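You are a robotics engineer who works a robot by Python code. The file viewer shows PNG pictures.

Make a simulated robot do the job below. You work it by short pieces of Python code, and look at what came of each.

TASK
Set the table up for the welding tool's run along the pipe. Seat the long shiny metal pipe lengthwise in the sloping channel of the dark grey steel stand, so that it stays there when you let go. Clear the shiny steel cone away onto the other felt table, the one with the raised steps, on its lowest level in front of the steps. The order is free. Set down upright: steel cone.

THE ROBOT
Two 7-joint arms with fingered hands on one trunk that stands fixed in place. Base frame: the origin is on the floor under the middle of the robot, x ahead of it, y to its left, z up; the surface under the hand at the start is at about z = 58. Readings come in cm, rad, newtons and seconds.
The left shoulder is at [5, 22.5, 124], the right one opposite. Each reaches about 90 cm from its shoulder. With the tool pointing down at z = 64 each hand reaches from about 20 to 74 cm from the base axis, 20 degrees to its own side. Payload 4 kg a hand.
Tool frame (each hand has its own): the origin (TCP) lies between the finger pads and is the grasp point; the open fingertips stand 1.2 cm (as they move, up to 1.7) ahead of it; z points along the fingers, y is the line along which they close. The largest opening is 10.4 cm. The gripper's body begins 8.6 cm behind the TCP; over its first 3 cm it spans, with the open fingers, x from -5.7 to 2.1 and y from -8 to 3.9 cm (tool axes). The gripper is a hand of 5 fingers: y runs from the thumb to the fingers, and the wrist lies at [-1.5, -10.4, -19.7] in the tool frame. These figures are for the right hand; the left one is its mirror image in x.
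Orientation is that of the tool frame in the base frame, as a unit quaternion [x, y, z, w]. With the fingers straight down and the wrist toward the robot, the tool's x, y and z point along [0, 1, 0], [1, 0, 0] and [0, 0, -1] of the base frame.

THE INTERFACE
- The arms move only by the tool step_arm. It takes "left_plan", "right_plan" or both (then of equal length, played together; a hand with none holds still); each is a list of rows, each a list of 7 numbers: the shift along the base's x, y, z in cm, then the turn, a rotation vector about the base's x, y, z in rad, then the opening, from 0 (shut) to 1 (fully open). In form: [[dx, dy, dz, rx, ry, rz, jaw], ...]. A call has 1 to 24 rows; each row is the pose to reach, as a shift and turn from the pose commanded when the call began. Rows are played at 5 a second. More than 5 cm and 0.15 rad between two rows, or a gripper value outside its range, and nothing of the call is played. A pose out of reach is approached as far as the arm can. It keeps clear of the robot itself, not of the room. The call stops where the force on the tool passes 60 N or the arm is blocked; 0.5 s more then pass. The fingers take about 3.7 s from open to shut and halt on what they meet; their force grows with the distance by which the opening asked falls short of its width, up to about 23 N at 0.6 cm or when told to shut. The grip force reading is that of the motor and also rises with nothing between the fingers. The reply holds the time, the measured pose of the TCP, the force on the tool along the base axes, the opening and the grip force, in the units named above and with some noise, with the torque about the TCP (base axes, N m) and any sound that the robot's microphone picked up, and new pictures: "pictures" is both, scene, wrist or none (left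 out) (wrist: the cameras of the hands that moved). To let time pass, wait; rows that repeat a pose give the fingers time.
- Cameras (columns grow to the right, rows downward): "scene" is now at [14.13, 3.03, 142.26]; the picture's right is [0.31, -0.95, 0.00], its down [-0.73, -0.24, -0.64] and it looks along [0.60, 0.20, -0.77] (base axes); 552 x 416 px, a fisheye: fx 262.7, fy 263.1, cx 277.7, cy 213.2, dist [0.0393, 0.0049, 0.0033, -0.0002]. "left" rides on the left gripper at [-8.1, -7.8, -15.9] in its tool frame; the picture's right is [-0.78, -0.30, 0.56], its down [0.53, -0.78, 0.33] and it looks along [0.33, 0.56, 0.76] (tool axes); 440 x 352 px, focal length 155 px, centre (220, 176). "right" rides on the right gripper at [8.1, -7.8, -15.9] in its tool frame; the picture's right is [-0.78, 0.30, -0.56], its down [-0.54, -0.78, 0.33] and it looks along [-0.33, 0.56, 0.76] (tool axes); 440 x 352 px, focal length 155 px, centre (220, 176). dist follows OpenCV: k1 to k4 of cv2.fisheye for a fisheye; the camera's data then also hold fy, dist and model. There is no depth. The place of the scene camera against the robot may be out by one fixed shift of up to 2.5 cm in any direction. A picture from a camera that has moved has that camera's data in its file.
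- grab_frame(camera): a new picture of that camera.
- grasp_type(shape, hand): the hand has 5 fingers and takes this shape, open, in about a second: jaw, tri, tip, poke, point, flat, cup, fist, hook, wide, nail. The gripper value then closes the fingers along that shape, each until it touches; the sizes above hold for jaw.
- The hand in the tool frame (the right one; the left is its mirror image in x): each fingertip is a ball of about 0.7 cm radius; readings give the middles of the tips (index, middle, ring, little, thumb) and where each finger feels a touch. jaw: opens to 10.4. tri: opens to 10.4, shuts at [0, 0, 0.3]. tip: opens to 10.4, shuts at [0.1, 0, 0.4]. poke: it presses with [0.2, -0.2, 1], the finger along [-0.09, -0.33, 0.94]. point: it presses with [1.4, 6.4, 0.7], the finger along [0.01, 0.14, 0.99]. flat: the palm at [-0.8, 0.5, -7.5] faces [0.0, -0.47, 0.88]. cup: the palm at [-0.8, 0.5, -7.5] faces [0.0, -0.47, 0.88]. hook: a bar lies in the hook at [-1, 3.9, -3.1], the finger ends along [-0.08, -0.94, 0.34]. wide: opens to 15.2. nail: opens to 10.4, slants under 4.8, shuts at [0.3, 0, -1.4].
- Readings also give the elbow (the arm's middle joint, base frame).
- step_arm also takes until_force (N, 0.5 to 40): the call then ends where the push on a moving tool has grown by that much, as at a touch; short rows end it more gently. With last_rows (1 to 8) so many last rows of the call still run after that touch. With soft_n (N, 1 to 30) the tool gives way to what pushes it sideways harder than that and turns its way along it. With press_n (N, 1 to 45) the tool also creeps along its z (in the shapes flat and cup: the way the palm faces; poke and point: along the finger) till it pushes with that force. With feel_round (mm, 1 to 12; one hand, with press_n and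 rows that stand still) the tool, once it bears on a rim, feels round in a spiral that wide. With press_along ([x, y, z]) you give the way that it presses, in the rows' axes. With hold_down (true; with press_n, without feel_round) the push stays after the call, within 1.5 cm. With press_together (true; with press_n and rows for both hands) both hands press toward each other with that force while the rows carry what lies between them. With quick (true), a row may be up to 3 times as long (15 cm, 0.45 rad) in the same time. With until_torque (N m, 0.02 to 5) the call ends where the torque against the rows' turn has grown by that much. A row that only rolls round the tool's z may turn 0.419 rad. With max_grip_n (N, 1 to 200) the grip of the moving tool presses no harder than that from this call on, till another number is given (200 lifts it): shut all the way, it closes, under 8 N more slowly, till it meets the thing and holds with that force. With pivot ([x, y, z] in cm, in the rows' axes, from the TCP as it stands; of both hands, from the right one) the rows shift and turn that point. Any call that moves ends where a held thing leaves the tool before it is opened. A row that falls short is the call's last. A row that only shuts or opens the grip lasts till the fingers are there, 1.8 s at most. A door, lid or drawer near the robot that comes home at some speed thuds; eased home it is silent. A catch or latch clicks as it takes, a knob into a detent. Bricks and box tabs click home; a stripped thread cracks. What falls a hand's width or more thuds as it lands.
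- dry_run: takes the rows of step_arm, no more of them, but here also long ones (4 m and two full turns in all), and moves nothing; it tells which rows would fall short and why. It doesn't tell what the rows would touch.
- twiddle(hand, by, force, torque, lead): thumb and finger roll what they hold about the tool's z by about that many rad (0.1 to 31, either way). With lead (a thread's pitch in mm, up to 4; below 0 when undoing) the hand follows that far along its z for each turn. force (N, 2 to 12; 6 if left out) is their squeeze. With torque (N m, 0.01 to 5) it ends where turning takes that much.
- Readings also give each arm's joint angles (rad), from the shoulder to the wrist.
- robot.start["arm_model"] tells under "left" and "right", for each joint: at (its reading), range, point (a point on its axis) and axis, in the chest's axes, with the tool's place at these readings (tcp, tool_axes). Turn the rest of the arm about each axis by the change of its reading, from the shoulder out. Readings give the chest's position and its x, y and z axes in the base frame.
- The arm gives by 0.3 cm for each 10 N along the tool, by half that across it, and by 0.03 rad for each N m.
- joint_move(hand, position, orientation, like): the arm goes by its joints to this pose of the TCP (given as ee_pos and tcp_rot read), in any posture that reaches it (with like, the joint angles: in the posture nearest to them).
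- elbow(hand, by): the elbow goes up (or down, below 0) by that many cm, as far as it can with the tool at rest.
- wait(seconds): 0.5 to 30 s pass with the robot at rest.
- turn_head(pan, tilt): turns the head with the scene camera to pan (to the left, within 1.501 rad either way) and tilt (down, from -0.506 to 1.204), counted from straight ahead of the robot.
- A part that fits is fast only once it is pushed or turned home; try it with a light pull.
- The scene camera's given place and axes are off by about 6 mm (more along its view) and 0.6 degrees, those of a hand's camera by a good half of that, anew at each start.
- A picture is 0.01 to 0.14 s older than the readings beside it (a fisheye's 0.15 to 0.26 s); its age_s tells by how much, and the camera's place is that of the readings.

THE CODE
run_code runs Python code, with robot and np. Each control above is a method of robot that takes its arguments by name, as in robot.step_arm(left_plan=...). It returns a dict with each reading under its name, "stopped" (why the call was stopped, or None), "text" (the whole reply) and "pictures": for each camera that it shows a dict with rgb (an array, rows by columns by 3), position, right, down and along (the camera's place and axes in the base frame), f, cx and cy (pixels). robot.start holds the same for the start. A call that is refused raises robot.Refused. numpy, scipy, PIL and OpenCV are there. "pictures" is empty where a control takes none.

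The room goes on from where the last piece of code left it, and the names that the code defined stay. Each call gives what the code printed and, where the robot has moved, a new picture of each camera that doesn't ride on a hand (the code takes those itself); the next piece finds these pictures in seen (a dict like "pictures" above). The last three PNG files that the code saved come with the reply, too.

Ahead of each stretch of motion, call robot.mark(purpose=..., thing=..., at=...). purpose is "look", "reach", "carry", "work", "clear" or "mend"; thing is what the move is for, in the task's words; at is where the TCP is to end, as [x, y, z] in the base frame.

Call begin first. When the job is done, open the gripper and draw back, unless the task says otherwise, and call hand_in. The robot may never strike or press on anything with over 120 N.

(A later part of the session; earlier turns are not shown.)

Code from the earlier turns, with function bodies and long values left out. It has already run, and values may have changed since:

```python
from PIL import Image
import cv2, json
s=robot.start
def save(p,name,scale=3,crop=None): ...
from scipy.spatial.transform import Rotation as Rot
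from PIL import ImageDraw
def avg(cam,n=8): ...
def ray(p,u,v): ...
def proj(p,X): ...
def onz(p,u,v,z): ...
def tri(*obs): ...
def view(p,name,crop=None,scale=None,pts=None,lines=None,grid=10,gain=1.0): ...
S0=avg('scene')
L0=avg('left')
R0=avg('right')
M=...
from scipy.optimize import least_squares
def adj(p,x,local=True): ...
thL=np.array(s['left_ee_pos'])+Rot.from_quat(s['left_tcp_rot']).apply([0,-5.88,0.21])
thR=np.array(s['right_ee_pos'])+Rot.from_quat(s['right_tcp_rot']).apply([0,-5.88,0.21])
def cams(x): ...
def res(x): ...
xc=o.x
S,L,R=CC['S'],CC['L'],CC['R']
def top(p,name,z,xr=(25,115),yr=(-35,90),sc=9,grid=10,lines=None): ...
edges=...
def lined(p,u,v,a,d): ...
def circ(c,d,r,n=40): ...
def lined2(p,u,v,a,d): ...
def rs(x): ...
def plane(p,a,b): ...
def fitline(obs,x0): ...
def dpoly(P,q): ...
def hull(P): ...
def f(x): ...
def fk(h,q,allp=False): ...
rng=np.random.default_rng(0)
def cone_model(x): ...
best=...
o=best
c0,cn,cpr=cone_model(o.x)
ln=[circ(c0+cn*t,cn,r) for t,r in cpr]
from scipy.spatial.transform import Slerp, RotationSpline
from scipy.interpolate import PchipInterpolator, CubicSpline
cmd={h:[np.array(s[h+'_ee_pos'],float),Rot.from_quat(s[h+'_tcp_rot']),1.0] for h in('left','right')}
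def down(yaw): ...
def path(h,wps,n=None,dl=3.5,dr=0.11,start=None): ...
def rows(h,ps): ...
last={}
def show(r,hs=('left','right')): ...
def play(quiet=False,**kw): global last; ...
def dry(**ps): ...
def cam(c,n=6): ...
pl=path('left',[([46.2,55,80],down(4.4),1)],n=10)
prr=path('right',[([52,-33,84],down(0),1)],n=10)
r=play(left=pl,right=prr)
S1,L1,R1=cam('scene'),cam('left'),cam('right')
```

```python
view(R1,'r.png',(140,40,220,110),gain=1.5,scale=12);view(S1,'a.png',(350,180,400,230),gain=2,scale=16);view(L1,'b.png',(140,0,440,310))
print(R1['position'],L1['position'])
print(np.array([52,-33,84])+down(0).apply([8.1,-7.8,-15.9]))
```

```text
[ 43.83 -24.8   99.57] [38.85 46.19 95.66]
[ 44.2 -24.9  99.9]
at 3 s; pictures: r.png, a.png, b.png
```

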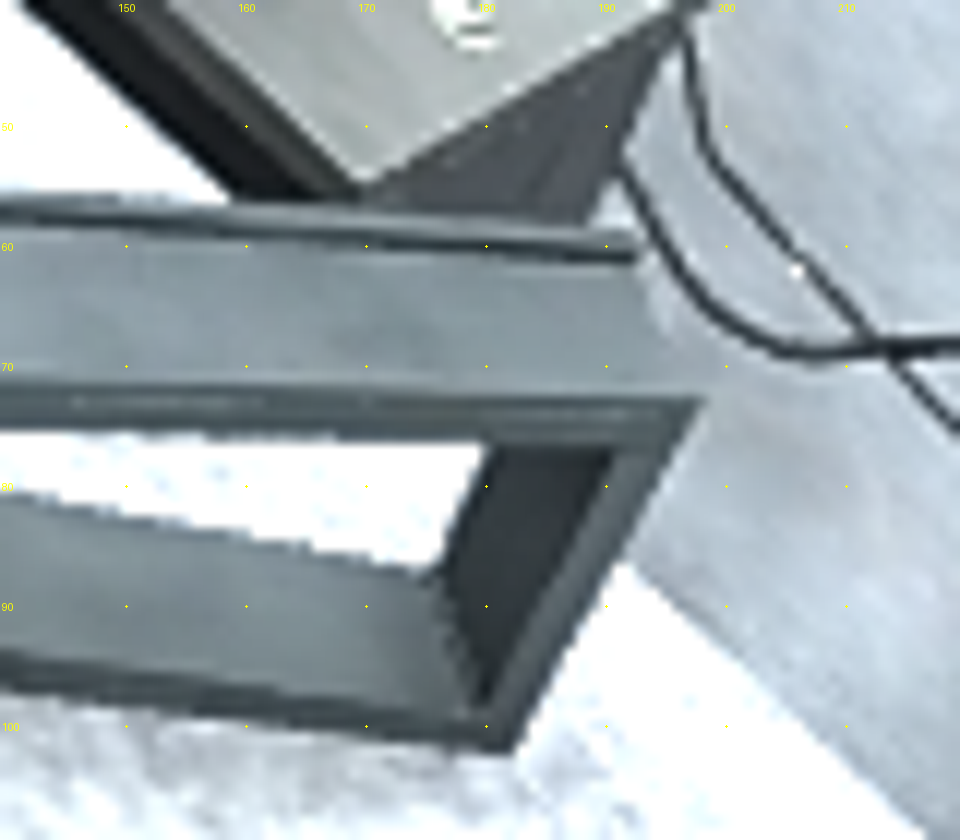

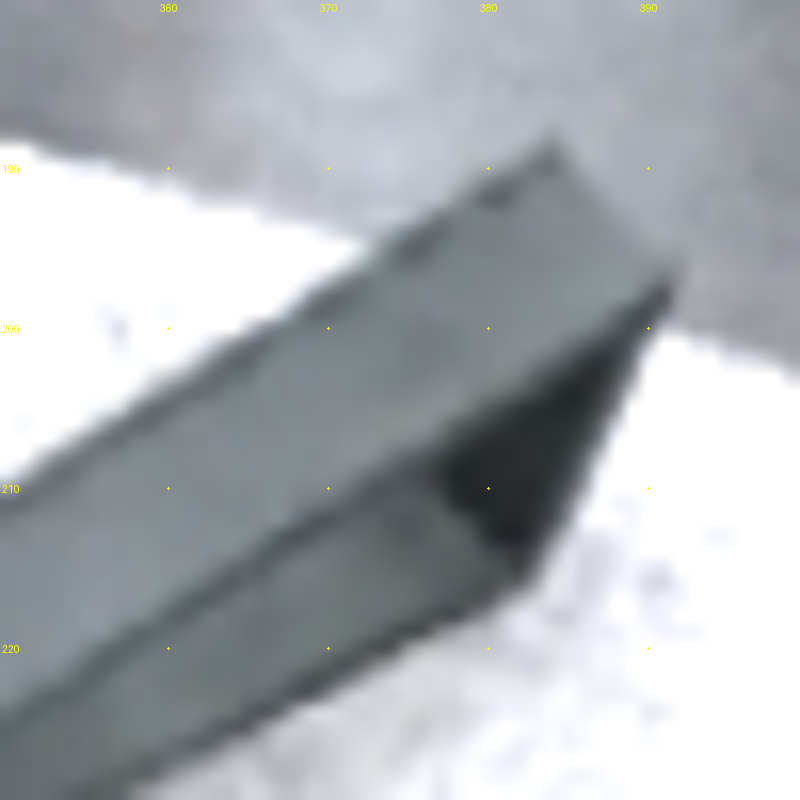

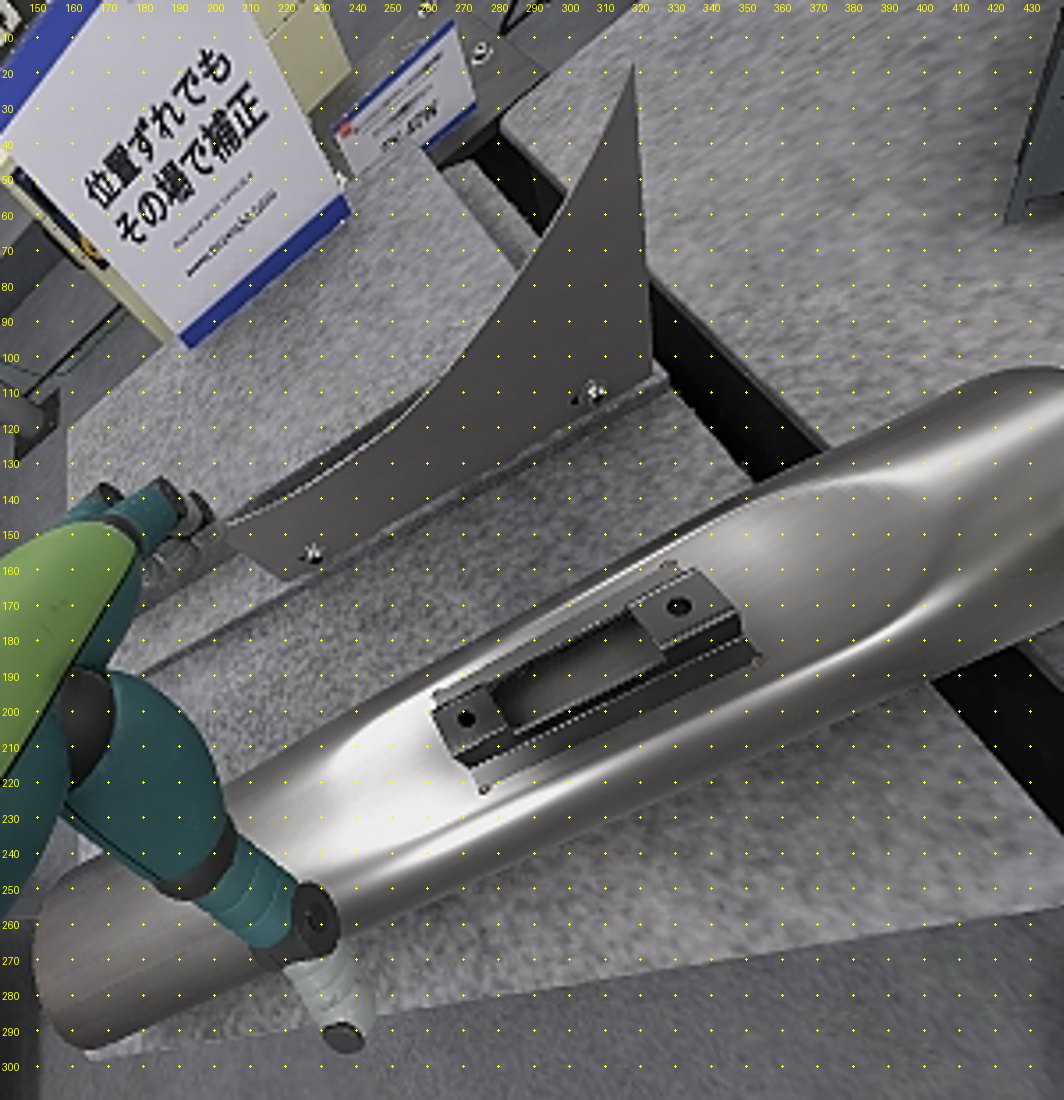

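```python
L1r,R1r=avg('left',8),avg('right',8)
M['ch_far_tip']['L1']=(422.5,62.3)
M['plate_tip']['L1']=(318,17);M['bolt']['L1']=(307.2,109.8);M['plate_botR']['L1']=(323.2,104.5);M['sign_botR']['L1']=(238,59.5)
M['hole1']['L1']=(270.8,202);M['hole2']['L1']=(330.9,170.3);M['bolt2']['L1']=(227.7,155.2);M['plate_tipL']['L1']=(203,147)
M['ch_far_top']=dict(S=(384.2,187.8),R1=(192.3,58.6));M['ch_near_top']=dict(S=(392.2,196),R1=(198.2,72.6));M['st_foot']=dict(S=(382.7,216.3),R1=(182,102.5))
M['w1']=dict(L=(250.4,227.6),L1=(275.8,221.8));M['w2']=dict(L=(298.5,221),L1=(353,185.6));M['w3']=dict(L=(292.7,199),L1=(328,158.3))
RAW=dict(S=S0,L=L0,R=R0,L1=L1r,R1=R1r)
keys=list(M)
def cams(x):
    c=dict(S=adj(S0,x[:6],False),L=adj(L0,x[6:12]),R=adj(R0,x[12:18]),L1=adj(L1r,x[6:12]+x[18:24]),R1=adj(R1r,x[12:18]+x[24:30]));return c
c=cams(np.r_[xc[:18],np.zeros(12)])
X0=np.array([tri(*[(c[n],*M[k][n]) for n in M[k]])[0] for k in keys])
def res(x):
    c=cams(x);P=x[30:].reshape(-1,3);r=[];D=dict(zip(keys,P))
    for k,X in D.items():
        for n,uv in M[k].items(): r+=list((proj(c[n],X)[0]-uv)/0.7)
    r+=list((proj(c['S'],thL)[0]-(161.8,225.8))/1.0)+list((proj(c['S'],thR)[0]-(349.2,228.5))/1.0)
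    r+=list(x[:3]/1.5)+list(x[3:6]/0.008)+list(x[6:9]/.3)+list(x[9:12]/.005)+list(x[12:15]/.3)+list(x[15:18]/.005)
    r+=list(x[18:21]/.1)+list(x[21:24]/.002)+list(x[24:27]/.1)+list(x[27:30]/.002)
    z=[D[k][2] for k in['tab_farL','rtab_c1','rtab_c2','st_foot']]
    r+=[(z[0]-z[1])/.1,(z[0]-z[2])/.1,(z[0]-z[3])/.1,(z[0]-58)/.5]
    r+=list(((D['ch_far_top']-D['ch_near_top'])-(D['ch_far_tip']-D['ch_near_tip']))/.1)+[(D['ch_far_top'][2]-D['ch_near_top'][2])/.05]
    for a,b,E in[('ch_far_tip','ch_far_top',[('R',180,180.3),('R',250,184.7),('R1',1,44.8)]),('ch_near_tip','ch_near_top',[('R',240,200.5)])]:
        d=D[b]-D[a];d/=np.linalg.norm(d);r+=[lined2(c[n],u,v,D[a],d)[0]/.2 for n,u,v in E]
    return np.array(r)
o=least_squares(res,np.r_[xc[:18],np.zeros(12),X0.ravel()]);xc=o.x
print(o.cost,np.round(xc[:30].reshape(5,6),4).tolist())
D=dict(zip(keys,xc[30:].reshape(-1,3)))
for k,X in D.items():print(k,X)
CC=cams(xc);S,L,R,L1,R1=[CC[k] for k in('S','L','R','L1','R1')];S1=dict(S,rgb=S1['rgb'])
ch0=(D['ch_far_tip']+D['ch_near_tip'])/2;ch1=(D['ch_far_top']+D['ch_near_top'])/2;ca=(ch1-ch0);print(ch0,ch1,np.linalg.norm(ca));ca/=np.linalg.norm(ca)
print(np.degrees(np.arctan2(ca[1],ca[0])),np.degrees(np.arcsin(ca[2])),np.linalg.norm(D['ch_far_tip']-D['ch_near_tip']))
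edges=[(L,edges[0][1]),(S,edges[1][1]),(L1,[(205,220),(240,197.5),(280,176),(320,153),(360,131),(400,111.3),(180,291),(205,277.5),(240,261),(280,244),(320,226),(360,209),(400,192),(435,178),(160,246)])]
def rs(x):
    a=np.array([x[0],50,x[1]]);d=np.array([x[2],1,x[3]]);d/=np.linalg.norm(d);r=[]
    for p,E in edges:
        for u,v in E:
            e,t=lined2(p,u,v,a,d);r.append(abs(e)-x[4]-x[5]*t)
    return r
o=least_squares(rs,[45,63,0,0,4.5,0]);print(o.x.round(4).tolist(),np.round(o.fun,2))
x=o.x;pa=np.array([x[0],50,x[1]]);pd=np.array([x[2],1,x[3]]);pd/=np.linalg.norm(pd);px_=x
for p,E in edges:print(np.array([lined2(p,u,v,pa,pd) for u,v in E]).T)
ln=[circ(pa+pd*t,pd,x[4]+x[5]*t) for t in(-23,-10,0,10,20,30,35)]
view(L1,'b.png',(130,80,440,320),lines=ln);view(S1,'a.png',(90,190,280,320),lines=ln)
```

```text
17.970634728460812 [[-1.3309, 0.5581, 1.0467, -0.0024, 0.0003, 0.0024], [0.2057, 0.1653, -0.0873, -0.0031, 0.0038, 0.0017], [-0.0496, -0.1026, 0.1095, 0.0006, 0.0015, -0.0005], [-0.0455, 0.0243, -0.0516, -0.0002, -0.0004, 0.0004], [-0.0128, 0.0113, 0.0066, -0.0002, -0.0001, -0.0004]]
ch_far_tip [62.39 17.04 59.61]
ch_near_tip [58.99 13.59 59.61]
plate_tip [65.69 32.75 78.48]
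bolt [65.6  36.45 61.79]
plate_botR [65.63 32.89 60.38]
step_farR [101.47  34.4   64.9 ]
tab_farL [104.69  25.77  58.09]
sign_botR [97.27 42.69 65.03]
ltab_c1 [33.9  34.32 57.26]
ltab_c2 [35.04 33.16 57.07]
rtab_c1 [34.86 29.49 58.09]
rtab_c2 [33.55 28.3  58.08]
hole1 [46.65 51.17 70.25]
hole2 [47.21 41.62 70.64]
bolt2 [66.96 58.7  61.7 ]
plate_tipL [66.06 61.14 71.12]
ch_far_top [ 94.89 -14.97  71.33]
ch_near_top [ 91.48 -18.47  71.33]
st_foot [ 91.83 -18.49  58.09]
w1 [44.   52.29 67.62]
w2 [44.68 40.21 68.43]
w3 [49.89 40.54 68.43]
[60.69 15.32 59.61] [ 93.19 -16.72  71.33] 47.11151350572636
-44.59585864877375 14.40375132171341 4.841812184177894
[46.5599, 63.8139, -0.0789, 0.0108, 5.3932, 0.0143] [ 0.11  0.11 -0.02 -0.01 -0.12 -0.51 -0.03  0.13 -0.1  -0.11  0.03  0.05 -0.12 -0.17 -0.07 -0.15  0.06  0.2  -0.23 -0.21 -0.06 -0.05 -0.07  0.02
  0.2   0.13 -0.01 -0.07  0.48  0.29  0.37  0.29 -0.08  0.4  -0.07 -0.23 -0.11 -0.15 -0.06  0.03  0.18 -0.27]
[[  5.75   5.58   5.32   5.22   5.02   4.56  -5.87  -5.85  -5.37  -5.23  -5.28  -5.21  -4.96]
 [ 17.12   5.65  -3.69 -11.49 -18.06 -22.7   35.46  23.31   4.88  -3.6  -10.67 -16.7  -21.97]]
[[  5.67   5.65   5.42   5.51   5.53   4.99   4.88  -5.79  -5.61  -5.46  -5.42  -5.48  -5.31  -5.07]
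 [ 31.5   22.79  12.82   3.8   -4.57 -12.55 -21.47  32.19  18.82   9.31   0.54  -7.62 -15.24 -21.76]]
[[  5.58   5.98   5.66   5.62   5.45   5.    -6.24  -5.66  -5.35  -5.34  -5.2   -5.2   -5.21  -5.31   5.6 ]
 [ 17.46   7.16  -2.08  -9.91 -16.44 -21.87  31.2   23.15  13.55   4.55  -3.    -9.31 -14.7  -18.73  33.64]]
at 3 s; pictures: b.png, a.png
```

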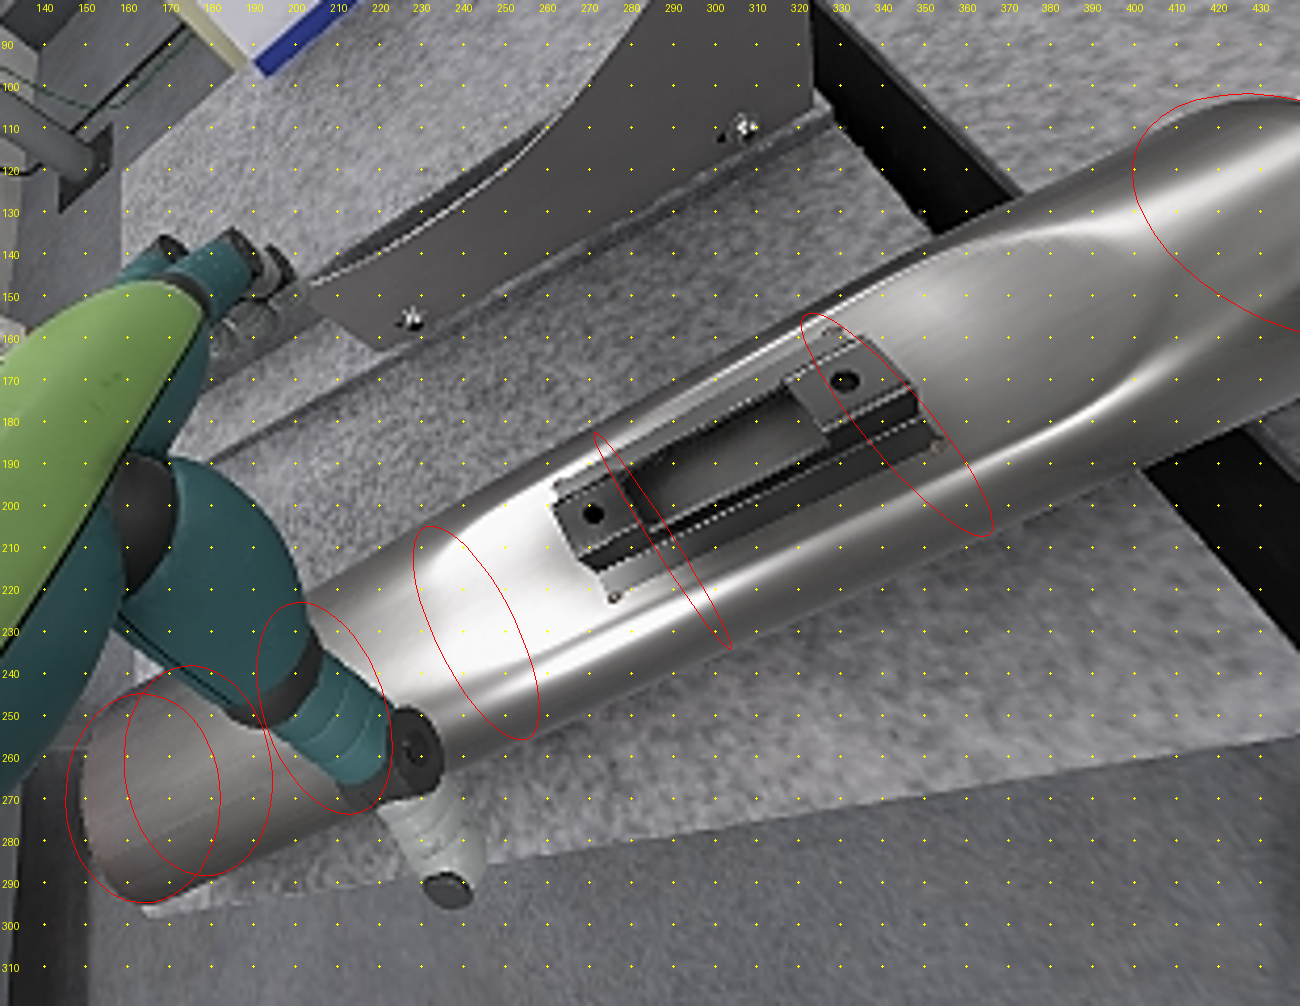

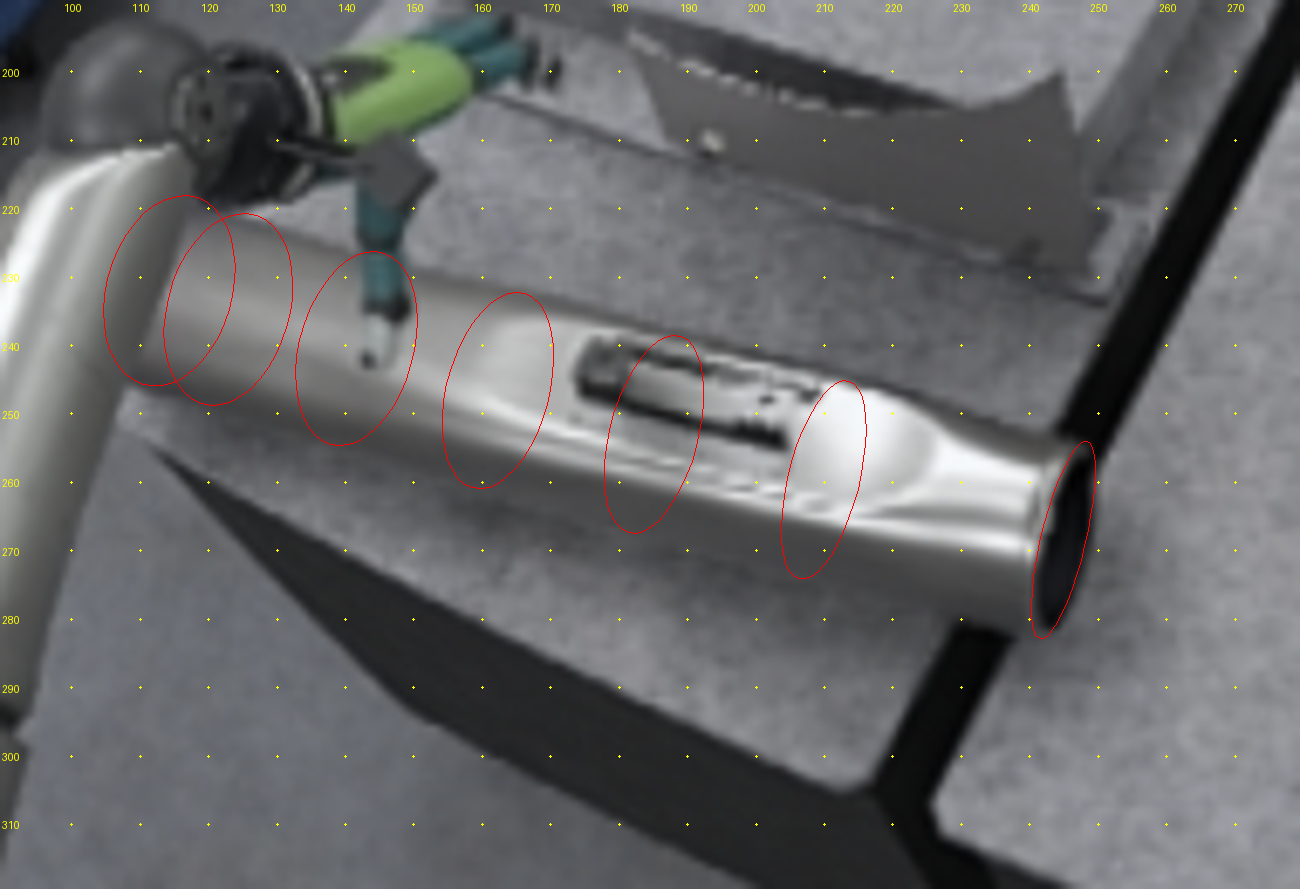

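```python
cyaw=np.arctan2(ca[1],ca[0]);ce=np.array([-np.sin(cyaw),np.cos(cyaw),0]);cnrm=np.cross(ca,ce);chh=np.array([np.cos(cyaw),np.sin(cyaw),0]);print(ca,ce,cnrm)
def Rplace(pitch,roll=0):
    a=chh*np.cos(np.radians(pitch))+np.array([0,0,1])*np.sin(np.radians(pitch))
    return Rot.from_rotvec(a*np.radians(roll))*Rot.from_matrix(np.c_[-a,ce,np.cross(-a,ce)])
SH={'left':np.array([5,22.5,124.]),'right':np.array([5,-22.5,124.])}
def wrist(h,p,r): return np.array(p)+r.apply([1.5 if h=='left' else -1.5,-10.4,-19.7])
for ss in(11,13,14,15,16):
    p=ch0+ca*ss+cnrm*(5.15-1+0.9)
    print(ss,p,[round(np.linalg.norm(wrist('left',p,Rplace(12.7,ro))-SH['left']),1) for ro in(-10,0,10)])
    dry(left=[(np.array([52,35,85.]),down(25),1),(p+[0,0,8],Rplace(12.7),1),(p,Rplace(12.7),1)])
```

```text
[ 0.69 -0.68  0.25] [0.7  0.71 0.  ] [-0.18  0.17  0.97]
11 [67.39  8.72 67.24] [np.float64(66.1), np.float64(65.8), np.float64(66.2)]
every row is in reach
left fingertips at the last pose, as now bent (base frame): [[73.4, 14.4, 68.8], [72.3, 15.6, 68.2], [71.2, 16.9, 68.2], [69.0, 17.9, 69.7], [61.4, 3.1, 68.7]]
13 [68.77  7.36 67.74] [np.float64(67.2), np.float64(66.9), np.float64(67.4)]
every row is in reach
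left fingertips at the last pose, as now bent (base frame): [[74.8, 13.1, 69.3], [73.7, 14.3, 68.7], [72.5, 15.6, 68.7], [70.4, 16.5, 70.2], [62.8, 1.7, 69.2]]
14 [69.46  6.68 67.98] [np.float64(67.8), np.float64(67.5), np.float64(68.0)]
every row is in reach
left fingertips at the last pose, as now bent (base frame): [[75.5, 12.4, 69.5], [74.4, 13.6, 69.0], [73.2, 14.9, 69.0], [71.1, 15.8, 70.4], [63.5, 1.0, 69.4]]
15 [70.15  6.   68.23] [np.float64(68.4), np.float64(68.1), np.float64(68.6)]
every row is in reach
left fingertips at the last pose, as now bent (base frame): [[76.2, 11.7, 69.8], [75.1, 12.9, 69.2], [73.9, 14.2, 69.2], [71.8, 15.1, 70.7], [64.2, 0.3, 69.7]]
16 [70.83  5.32 68.48] [np.float64(69.0), np.float64(68.7), np.float64(69.2)]
left hand would fall short: row 3 (row 3: the arm is stretched; short by 0.9 cm and 0.0 rad; no clear posture reaches the last pose from here)
left fingertips at the last pose, as now bent (base frame): [[76.9, 11.0, 70.0], [75.8, 12.2, 69.5], [74.6, 13.5, 69.5], [72.5, 14.5, 70.9], [64.9, -0.3, 69.9]]
at 3 s; pictures: scene
```

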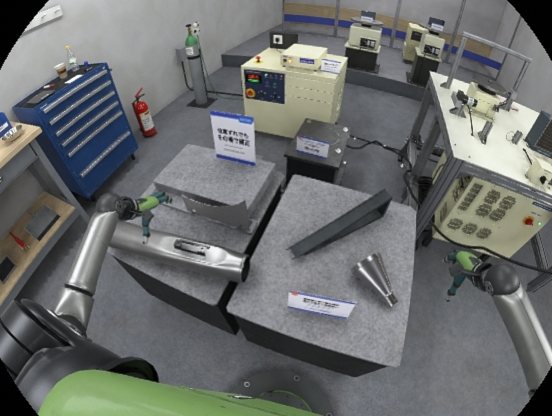

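```python
g=pa+pd*6.0;g[2]=62.6;Rg=down(4.5)
robot.mark(purpose='reach',thing='long shiny metal pipe',at=list(map(float,g)))
r=play(left=path('left',[(g+[0,0,3.5],Rg,1)],dl=3),quiet=True)
r=play(left=path('left',[(g,Rg,1)],dl=0.6),until_force=4)
L2=cam('left');view(L2,'b.png',grid=20,scale=2.5,lines=[circ(pa+pd*t,pd,px_[4]+px_[5]*t) for t in(-10,6,20,34.5)])
```

```text
t 6.9 stopped: stopped in row 6 (left hand): the force on the tool changed by as much as was asked; the commanded pose now lies on the row's line, as far along as the tool got
   left_ee_pos: [46.09, 55.86, 63.18]
   left_tcp_rot: [0.677, 0.736, 0.001, 0.0]
   left_wrist_force: [-4.2, 0.4, 2.2]
   left_ft_torque: [-0.01, -0.03, 0.0]
   left_grip_width: 15.18
   left_finger_force: 0.0
   left_shape: wide
   left_fingertips: [[-0.57, 8.21, -1.52], [1.06, 8.35, -1.27], [2.82, 8.35, -1.72], [4.55, 7.65, -3.56], [-0.01, -8.39, -1.4]]
   left_touch: [-, -, -, -, [0.25, -4.55, -3.99]]
   left_joint angles: [0.051, 0.579, 0.182, 1.012, 0.951, -0.668, -0.592]
   left_elbow: [8.58, 42.05, 95.05]
   left joints allow a turn about the tool's z of: [0.873, -2.269]
   stopped in row 6 (left hand): the force on the tool changed by as much as was asked; the commanded pose now lies on the row's line, as far along as the tool got
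at 7 s; pictures: scene, b.png
```

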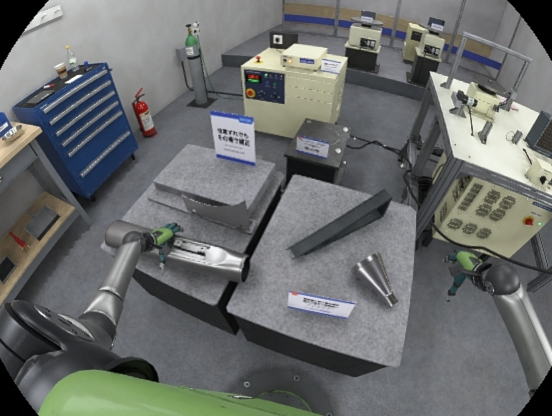

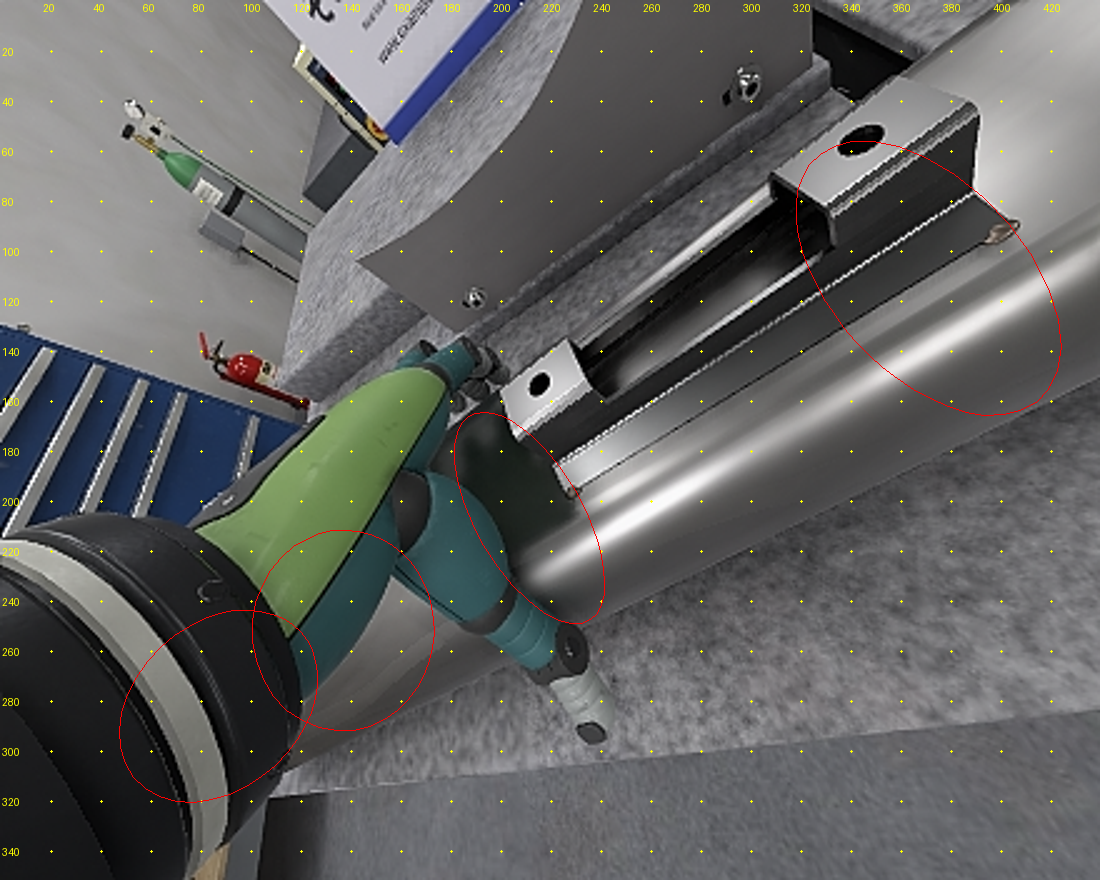

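```python
def toolview(p,h,xp,name,pose=None,circs=(),sc=45):
    P,Rt=pose or (np.array(last[h+'_ee_pos']),Rot.from_quat(last[h+'_tcp_rot']))
    ys=np.arange(-11,11,1/sc);zs=np.arange(-12,6,1/sc);Y,Z=np.meshgrid(ys,zs)
    uv=proj(p,P+Rt.apply(np.c_[np.full(Y.size,xp),Y.ravel(),Z.ravel()])).reshape(*Y.shape,2).astype(np.float32);uv=np.nan_to_num(uv,nan=-100)
    im=Image.fromarray(cv2.remap(np.clip(p['rgb']*1.4,0,255).astype(np.uint8),uv[...,0],uv[...,1],cv2.INTER_CUBIC));d=ImageDraw.Draw(im)
    for y in range(-10,11,2):
        d.text(((y+11)*sc,2),str(y),fill=(255,255,0))
        for z in range(-10,6,2):
            a,b=(y+11)*sc,(z+12)*sc;d.ellipse((a-1.5,b-1.5,a+1.5,b+1.5),fill=(255,255,0));d.text((2,b),str(z),fill=(255,255,0))
    for y,z,r_ in circs:d.ellipse(((y+11-r_)*sc,(z+12-r_)*sc,(y+11+r_)*sc,(z+12+r_)*sc),outline=(255,0,0))
    im.save(name)
toolview(L2,'left',-0.5,'a.png',circs=[(0,-.5,5.55),(8.21,-1.52,.7),(-8.39,-1.4,.7)])
S2=cam('scene');view(S2,'b.png',(120,210,220,280),gain=1.3);view(S1,'r.png',(120,180,200,260),gain=1.3,scale=10)
for k,uv in dict(hole1=(215,152.5),hole2=(343.5,55),w1=(228.5,196),w2=(400,92),bolt=(298,33),bolt2=(189.5,118.5),plate_tipL=(141.5,103)).items():
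    print(k,tri((L1,*M[k]['L1']),(L,*M[k]['L']),(L2,*uv)),D[k])
```

```text
hole1 (array([46.52, 51.01, 70.68]), array([0.09, 0.02, 0.1 ])) [46.65 51.17 70.25]
hole2 (array([47.14, 41.6 , 70.8 ]), array([0.06, 0.02, 0.04])) [47.21 41.62 70.64]
w1 (array([43.95, 52.12, 68.09]), array([0.08, 0.03, 0.05])) [44.   52.29 67.62]
w2 (array([44.64, 40.2 , 68.58]), array([0.04, 0.07, 0.07])) [44.68 40.21 68.43]
bolt (array([65.51, 36.49, 61.98]), array([0.05, 0.16, 0.12])) [65.6  36.45 61.79]
bolt2 (array([66.89, 58.64, 61.8 ]), array([0.08, 0.03, 0.08])) [66.96 58.7  61.7 ]
plate_tipL (array([66.91, 62.02, 70.09]), array([0.66, 0.5 , 0.28])) [66.06 61.14 71.12]
at 7 s; pictures: a.png, b.png, r.png
```

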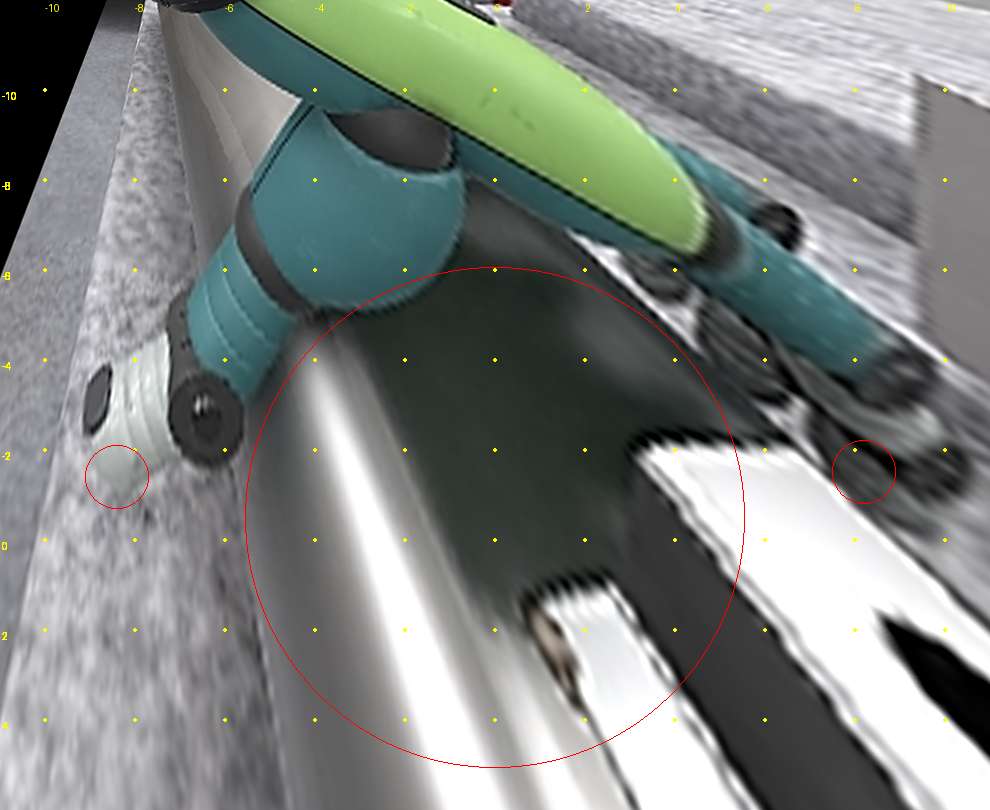

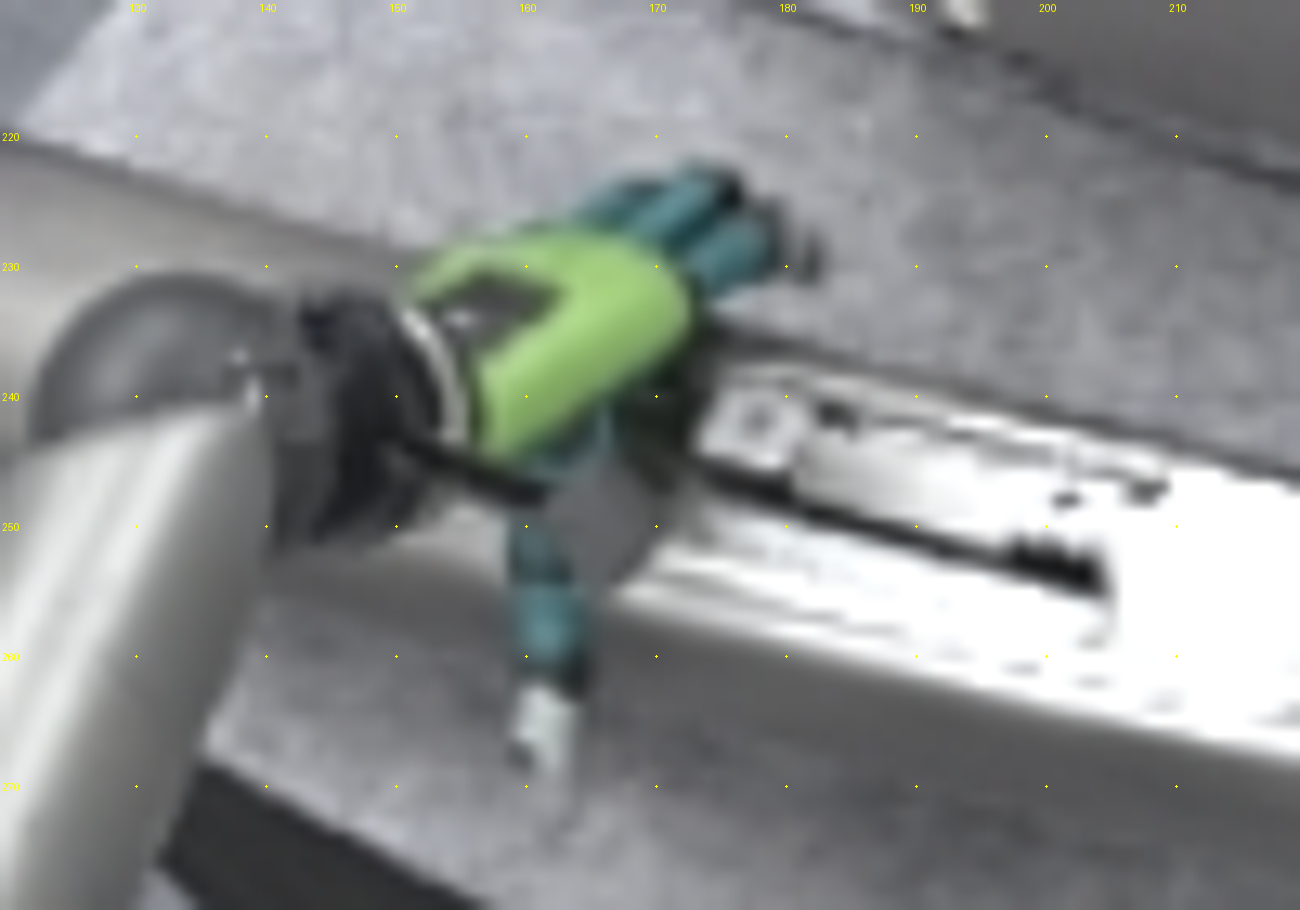

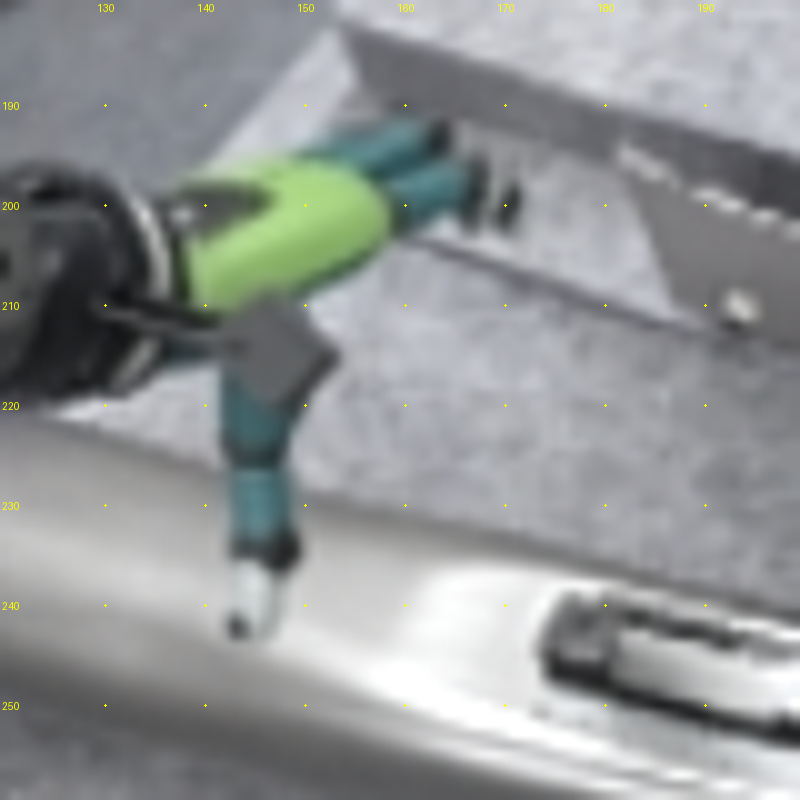

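```python
g2=np.array([46.09,55.86,62.9])+Rg.apply([0,-1.4,0])
robot.mark(purpose='reach',thing='long shiny metal pipe',at=list(map(float,g2)))
r=play(left=path('left',[(g2,Rg,1)],n=3),until_force=5)
p_,R_,_=cmd['left']
r=play(left=[(p_,R_,0.0)]*2)
L3=cam('left');toolview(L3,'left',-0.5,'a.png',circs=[(1.4,-.8,5.55)],sc=35);view(L3,'b.png',grid=20,scale=2.5)
```

```text
t 8.0 stopped: None
   left_ee_pos: [44.71, 55.78, 63.05]
   left_tcp_rot: [0.68, 0.733, 0.001, 0.0]
   left_wrist_force: [0.4, 0.2, 0.2]
   left_ft_torque: [0.06, 0.05, 0.02]
   left_grip_width: 15.18
   left_finger_force: 0.1
   left_shape: wide
   left_fingertips: [[-0.57, 8.21, -1.52], [1.06, 8.35, -1.27], [2.82, 8.35, -1.72], [4.55, 7.65, -3.56], [-0.01, -8.39, -1.4]]
   left_joint angles: [0.003, 0.579, 0.195, 1.049, 0.97, -0.661, -0.602]
   left_elbow: [7.32, 41.89, 95.05]
   left joints allow a turn about the tool's z of: [0.873, -2.443]
t 11.0 stopped: None
   left_ee_pos: [45.02, 55.83, 63.32]
   left_tcp_rot: [0.682, 0.731, 0.002, 0.003]
   left_wrist_force: [6.4, 1.8, 3.9]
   left_mean force: [3.27, 0.5, 2.12]
   left_ft_torque: [-0.13, -0.17, -0.2]
   left_grip_width: 12.96
   left_finger_force: 22.8
   left_shape: wide
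   left_fingertips: [[-0.6, 6.99, -0.58], [0.99, 6.97, -0.24], [2.8, 7.14, -0.73], [4.39, 7.27, -3.3], [0.04, -5.4, 0.12]]
   left_touch: [[-0.71, 6.39, -2.46], [1.15, 6.54, -0.41], [2.74, 6.57, -0.73], -, [0.09, -4.36, -2.78]]
   left_joint angles: [0.009, 0.583, 0.195, 1.047, 0.983, -0.667, -0.611]
   left_elbow: [7.3, 42.0, 95.23]
   left joints allow a turn about the tool's z of: [0.873, -2.443]
at 11 s; pictures: scene, a.png, b.png
```

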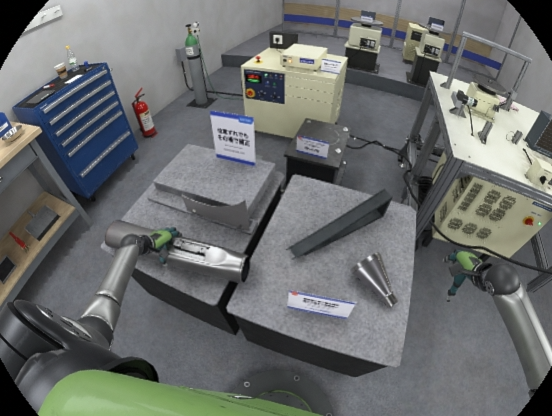

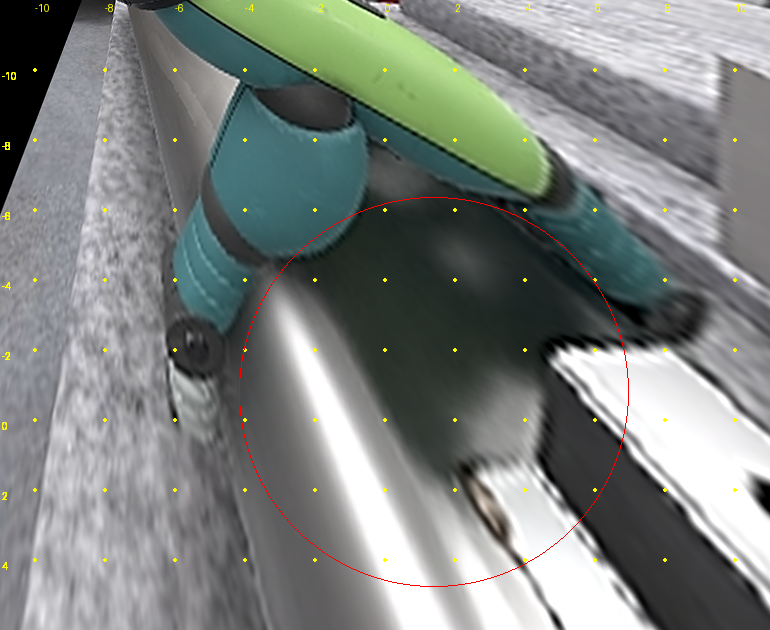

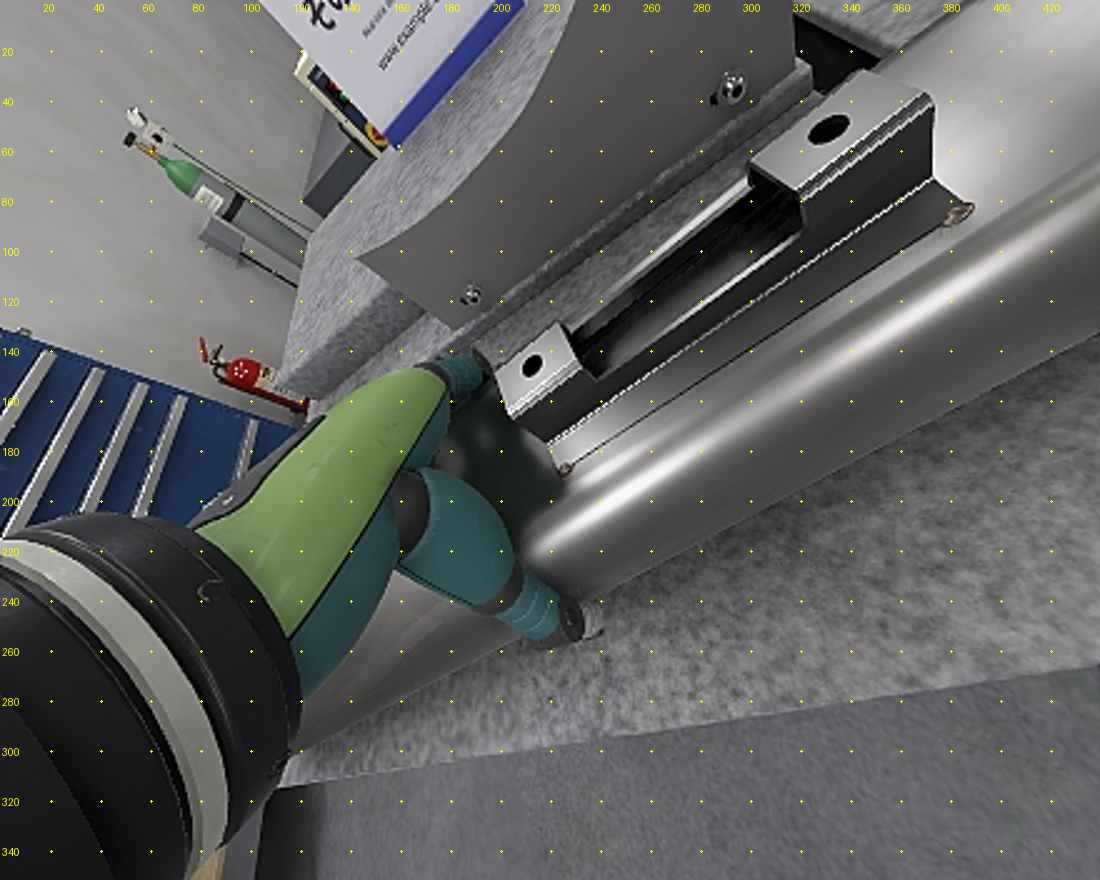

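```python
robot.mark(purpose='carry',thing='long shiny metal pipe',at=[68.5,6.5,68])
p_,R_,_=cmd['left']
r=play(left=path('left',[(p_+[0.4,0,2.2],R_,0)],n=5))
L4=cam('left');view(L4,'b.png',grid=20,scale=2.5)
```

```text
t 12.4 stopped: None
   left_ee_pos: [45.34, 55.77, 64.8]
   left_tcp_rot: [0.681, 0.732, -0.001, 0.0]
   left_wrist_force: [2.0, -1.1, -7.2]
   left_ft_torque: [0.0, 0.02, -0.06]
   left_grip_width: 12.29
   left_finger_force: 22.4
   left_shape: wide
   left_fingertips: [[-0.45, 6.59, -0.3], [1.06, 6.57, -0.11], [2.79, 6.74, -0.51], [4.39, 7.27, -3.3], [-0.09, -5.39, 0.08]]
   left_touch: [[-0.53, 6.04, -0.39], [1.07, 6.2, 0.01], [2.82, 6.03, -0.48], -, [-0.13, -4.92, 0.08]]
   left_joint angles: [-0.005, 0.599, 0.199, 1.105, 0.942, -0.707, -0.541]
   left_elbow: [6.77, 42.48, 95.31]
   left joints allow a turn about the tool's z of: [1.047, -2.443]
at 12 s; pictures: scene, b.png
```

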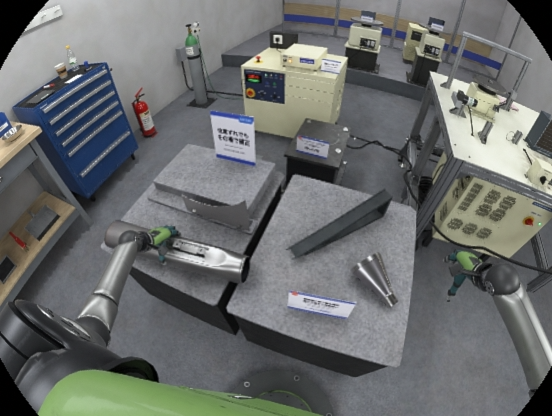

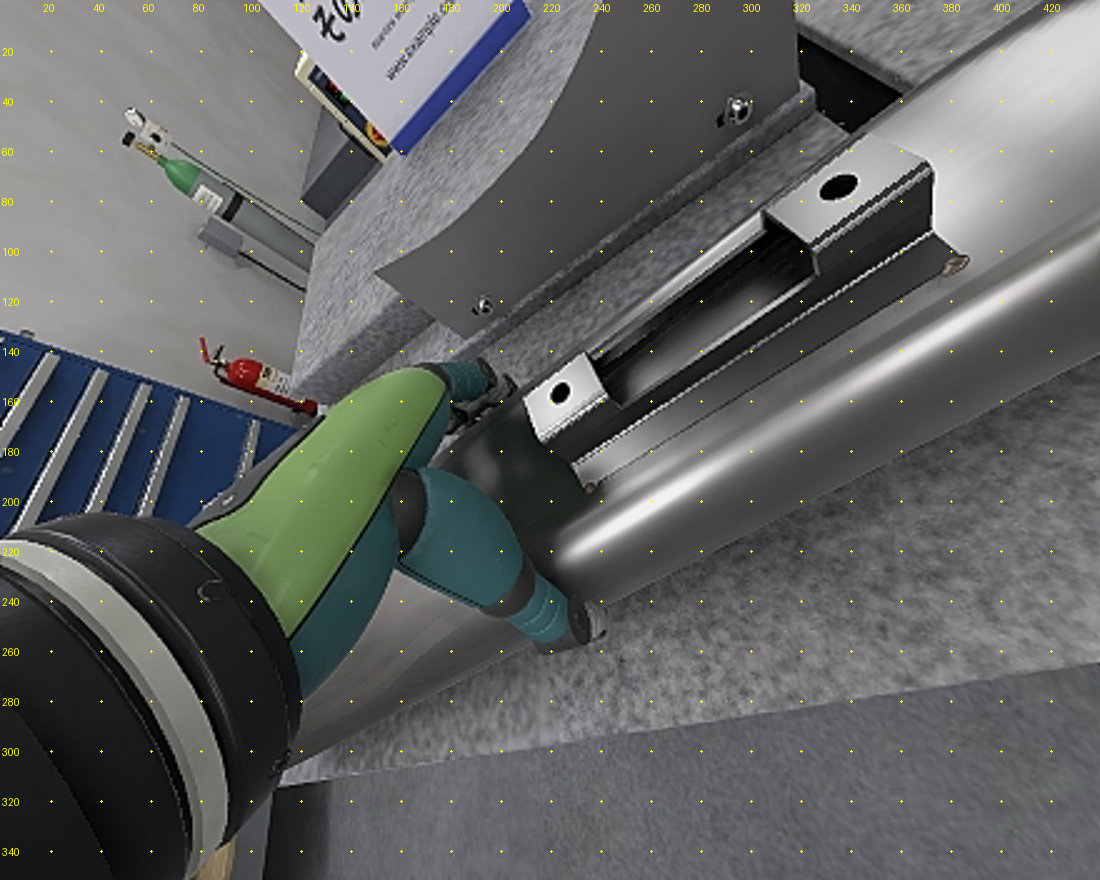

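```python
B=dict(hole1=np.array([46.52,51.01,70.68]),hole2=np.array([47.14,41.6,70.8]),w1=np.array([43.95,52.12,68.09]),w2=np.array([44.64,40.2,68.58]))
def pipe_pose(p,uv,edge=(),x0=np.zeros(6),extra=()):
    c=pa+pd*6
    def f(x):
        Rr=Rot.from_rotvec(x[3:]);r=list(np.ravel([proj(p,Rr.apply(B[k]-c)+c+x[:3])[0]-uv[k] for k in uv]))
        for q,E in [(p,edge)]+list(extra):
            for u,v in E:
                e,t=lined2(q,u,v,Rr.apply(pa-c)+c+x[:3],Rr.apply(pd));r.append((abs(e)-px_[4]-px_[5]*t)*4)
        return r
    o=least_squares(f,x0);print(o.x[:3],np.degrees(o.x[3:]),o.fun);return o.x
pipe_pose(L2,dict(hole1=(215,152.5),hole2=(343.5,55),w1=(228.5,196),w2=(400,92)))
pipe_pose(L3,dict(hole1=(212.3,145.8),hole2=(331,51),w1=(225.7,187),w2=(383,85)))
pipe_pose(L4,dict(hole1=(223.5,156.3),hole2=(335,74),w1=(235.6,194.4),w2=(381.6,105.6)))
print(proj(L4,list(B.values())))
```

```text
[ 0.01 -0.08 -0.1 ] [-0.3   1.08 -0.54] [-0.24  0.01  0.1   0.22  0.12 -0.09 -0.   -0.17]
[ 0.02 -0.08 -0.1 ] [-0.9  -0.75 -1.07] [-0.23 -0.15 -0.07 -0.    0.27  0.05  0.05  0.08]
[-0.18 -0.06 -0.07] [-0.39 -0.62 -0.6 ] [-0.1   0.03  0.09  0.19 -0.01 -0.06 -0.01 -0.17]
[[222.08 153.69]
 [330.81  72.05]
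 [234.28 191.77]
 [376.52 102.3 ]]
at 12 s; pictures: none, as the robot has not moved
```

```python
r=robot.wait(seconds=0.5);last=r;show(r,('left',))
view(S1,'a.png',(215,240,265,295),gain=2.5,scale=14)
view(L4,'b.png',(195,40,400,210),gain=2.2)
```

```text
t 12.9 stopped: None
   left_ee_pos: [45.31, 55.78, 64.81]
   left_tcp_rot: [0.681, 0.732, -0.001, -0.001]
   left_wrist_force: [1.9, -1.2, -7.4]
   left_mean force: [2.01, -1.13, -7.09]
   left_ft_torque: [-0.01, 0.03, -0.08]
   left_grip_width: 12.29
   left_finger_force: 23.3
   left_shape: wide
   left_fingertips: [[-0.58, 6.62, -0.31], [1.02, 6.72, -0.11], [2.79, 6.74, -0.51], [4.39, 7.27, -3.3], [-0.09, -5.39, 0.08]]
   left_touch: [[-0.56, 6.06, -0.38], [1.14, 6.26, 0.03], [2.78, 6.25, -0.44], -, [-0.05, -4.85, 0.23]]
   left_joint angles: [-0.005, 0.599, 0.199, 1.105, 0.941, -0.707, -0.541]
   left_elbow: [6.77, 42.48, 95.31]
at 13 s; pictures: scene, a.png, b.png
```

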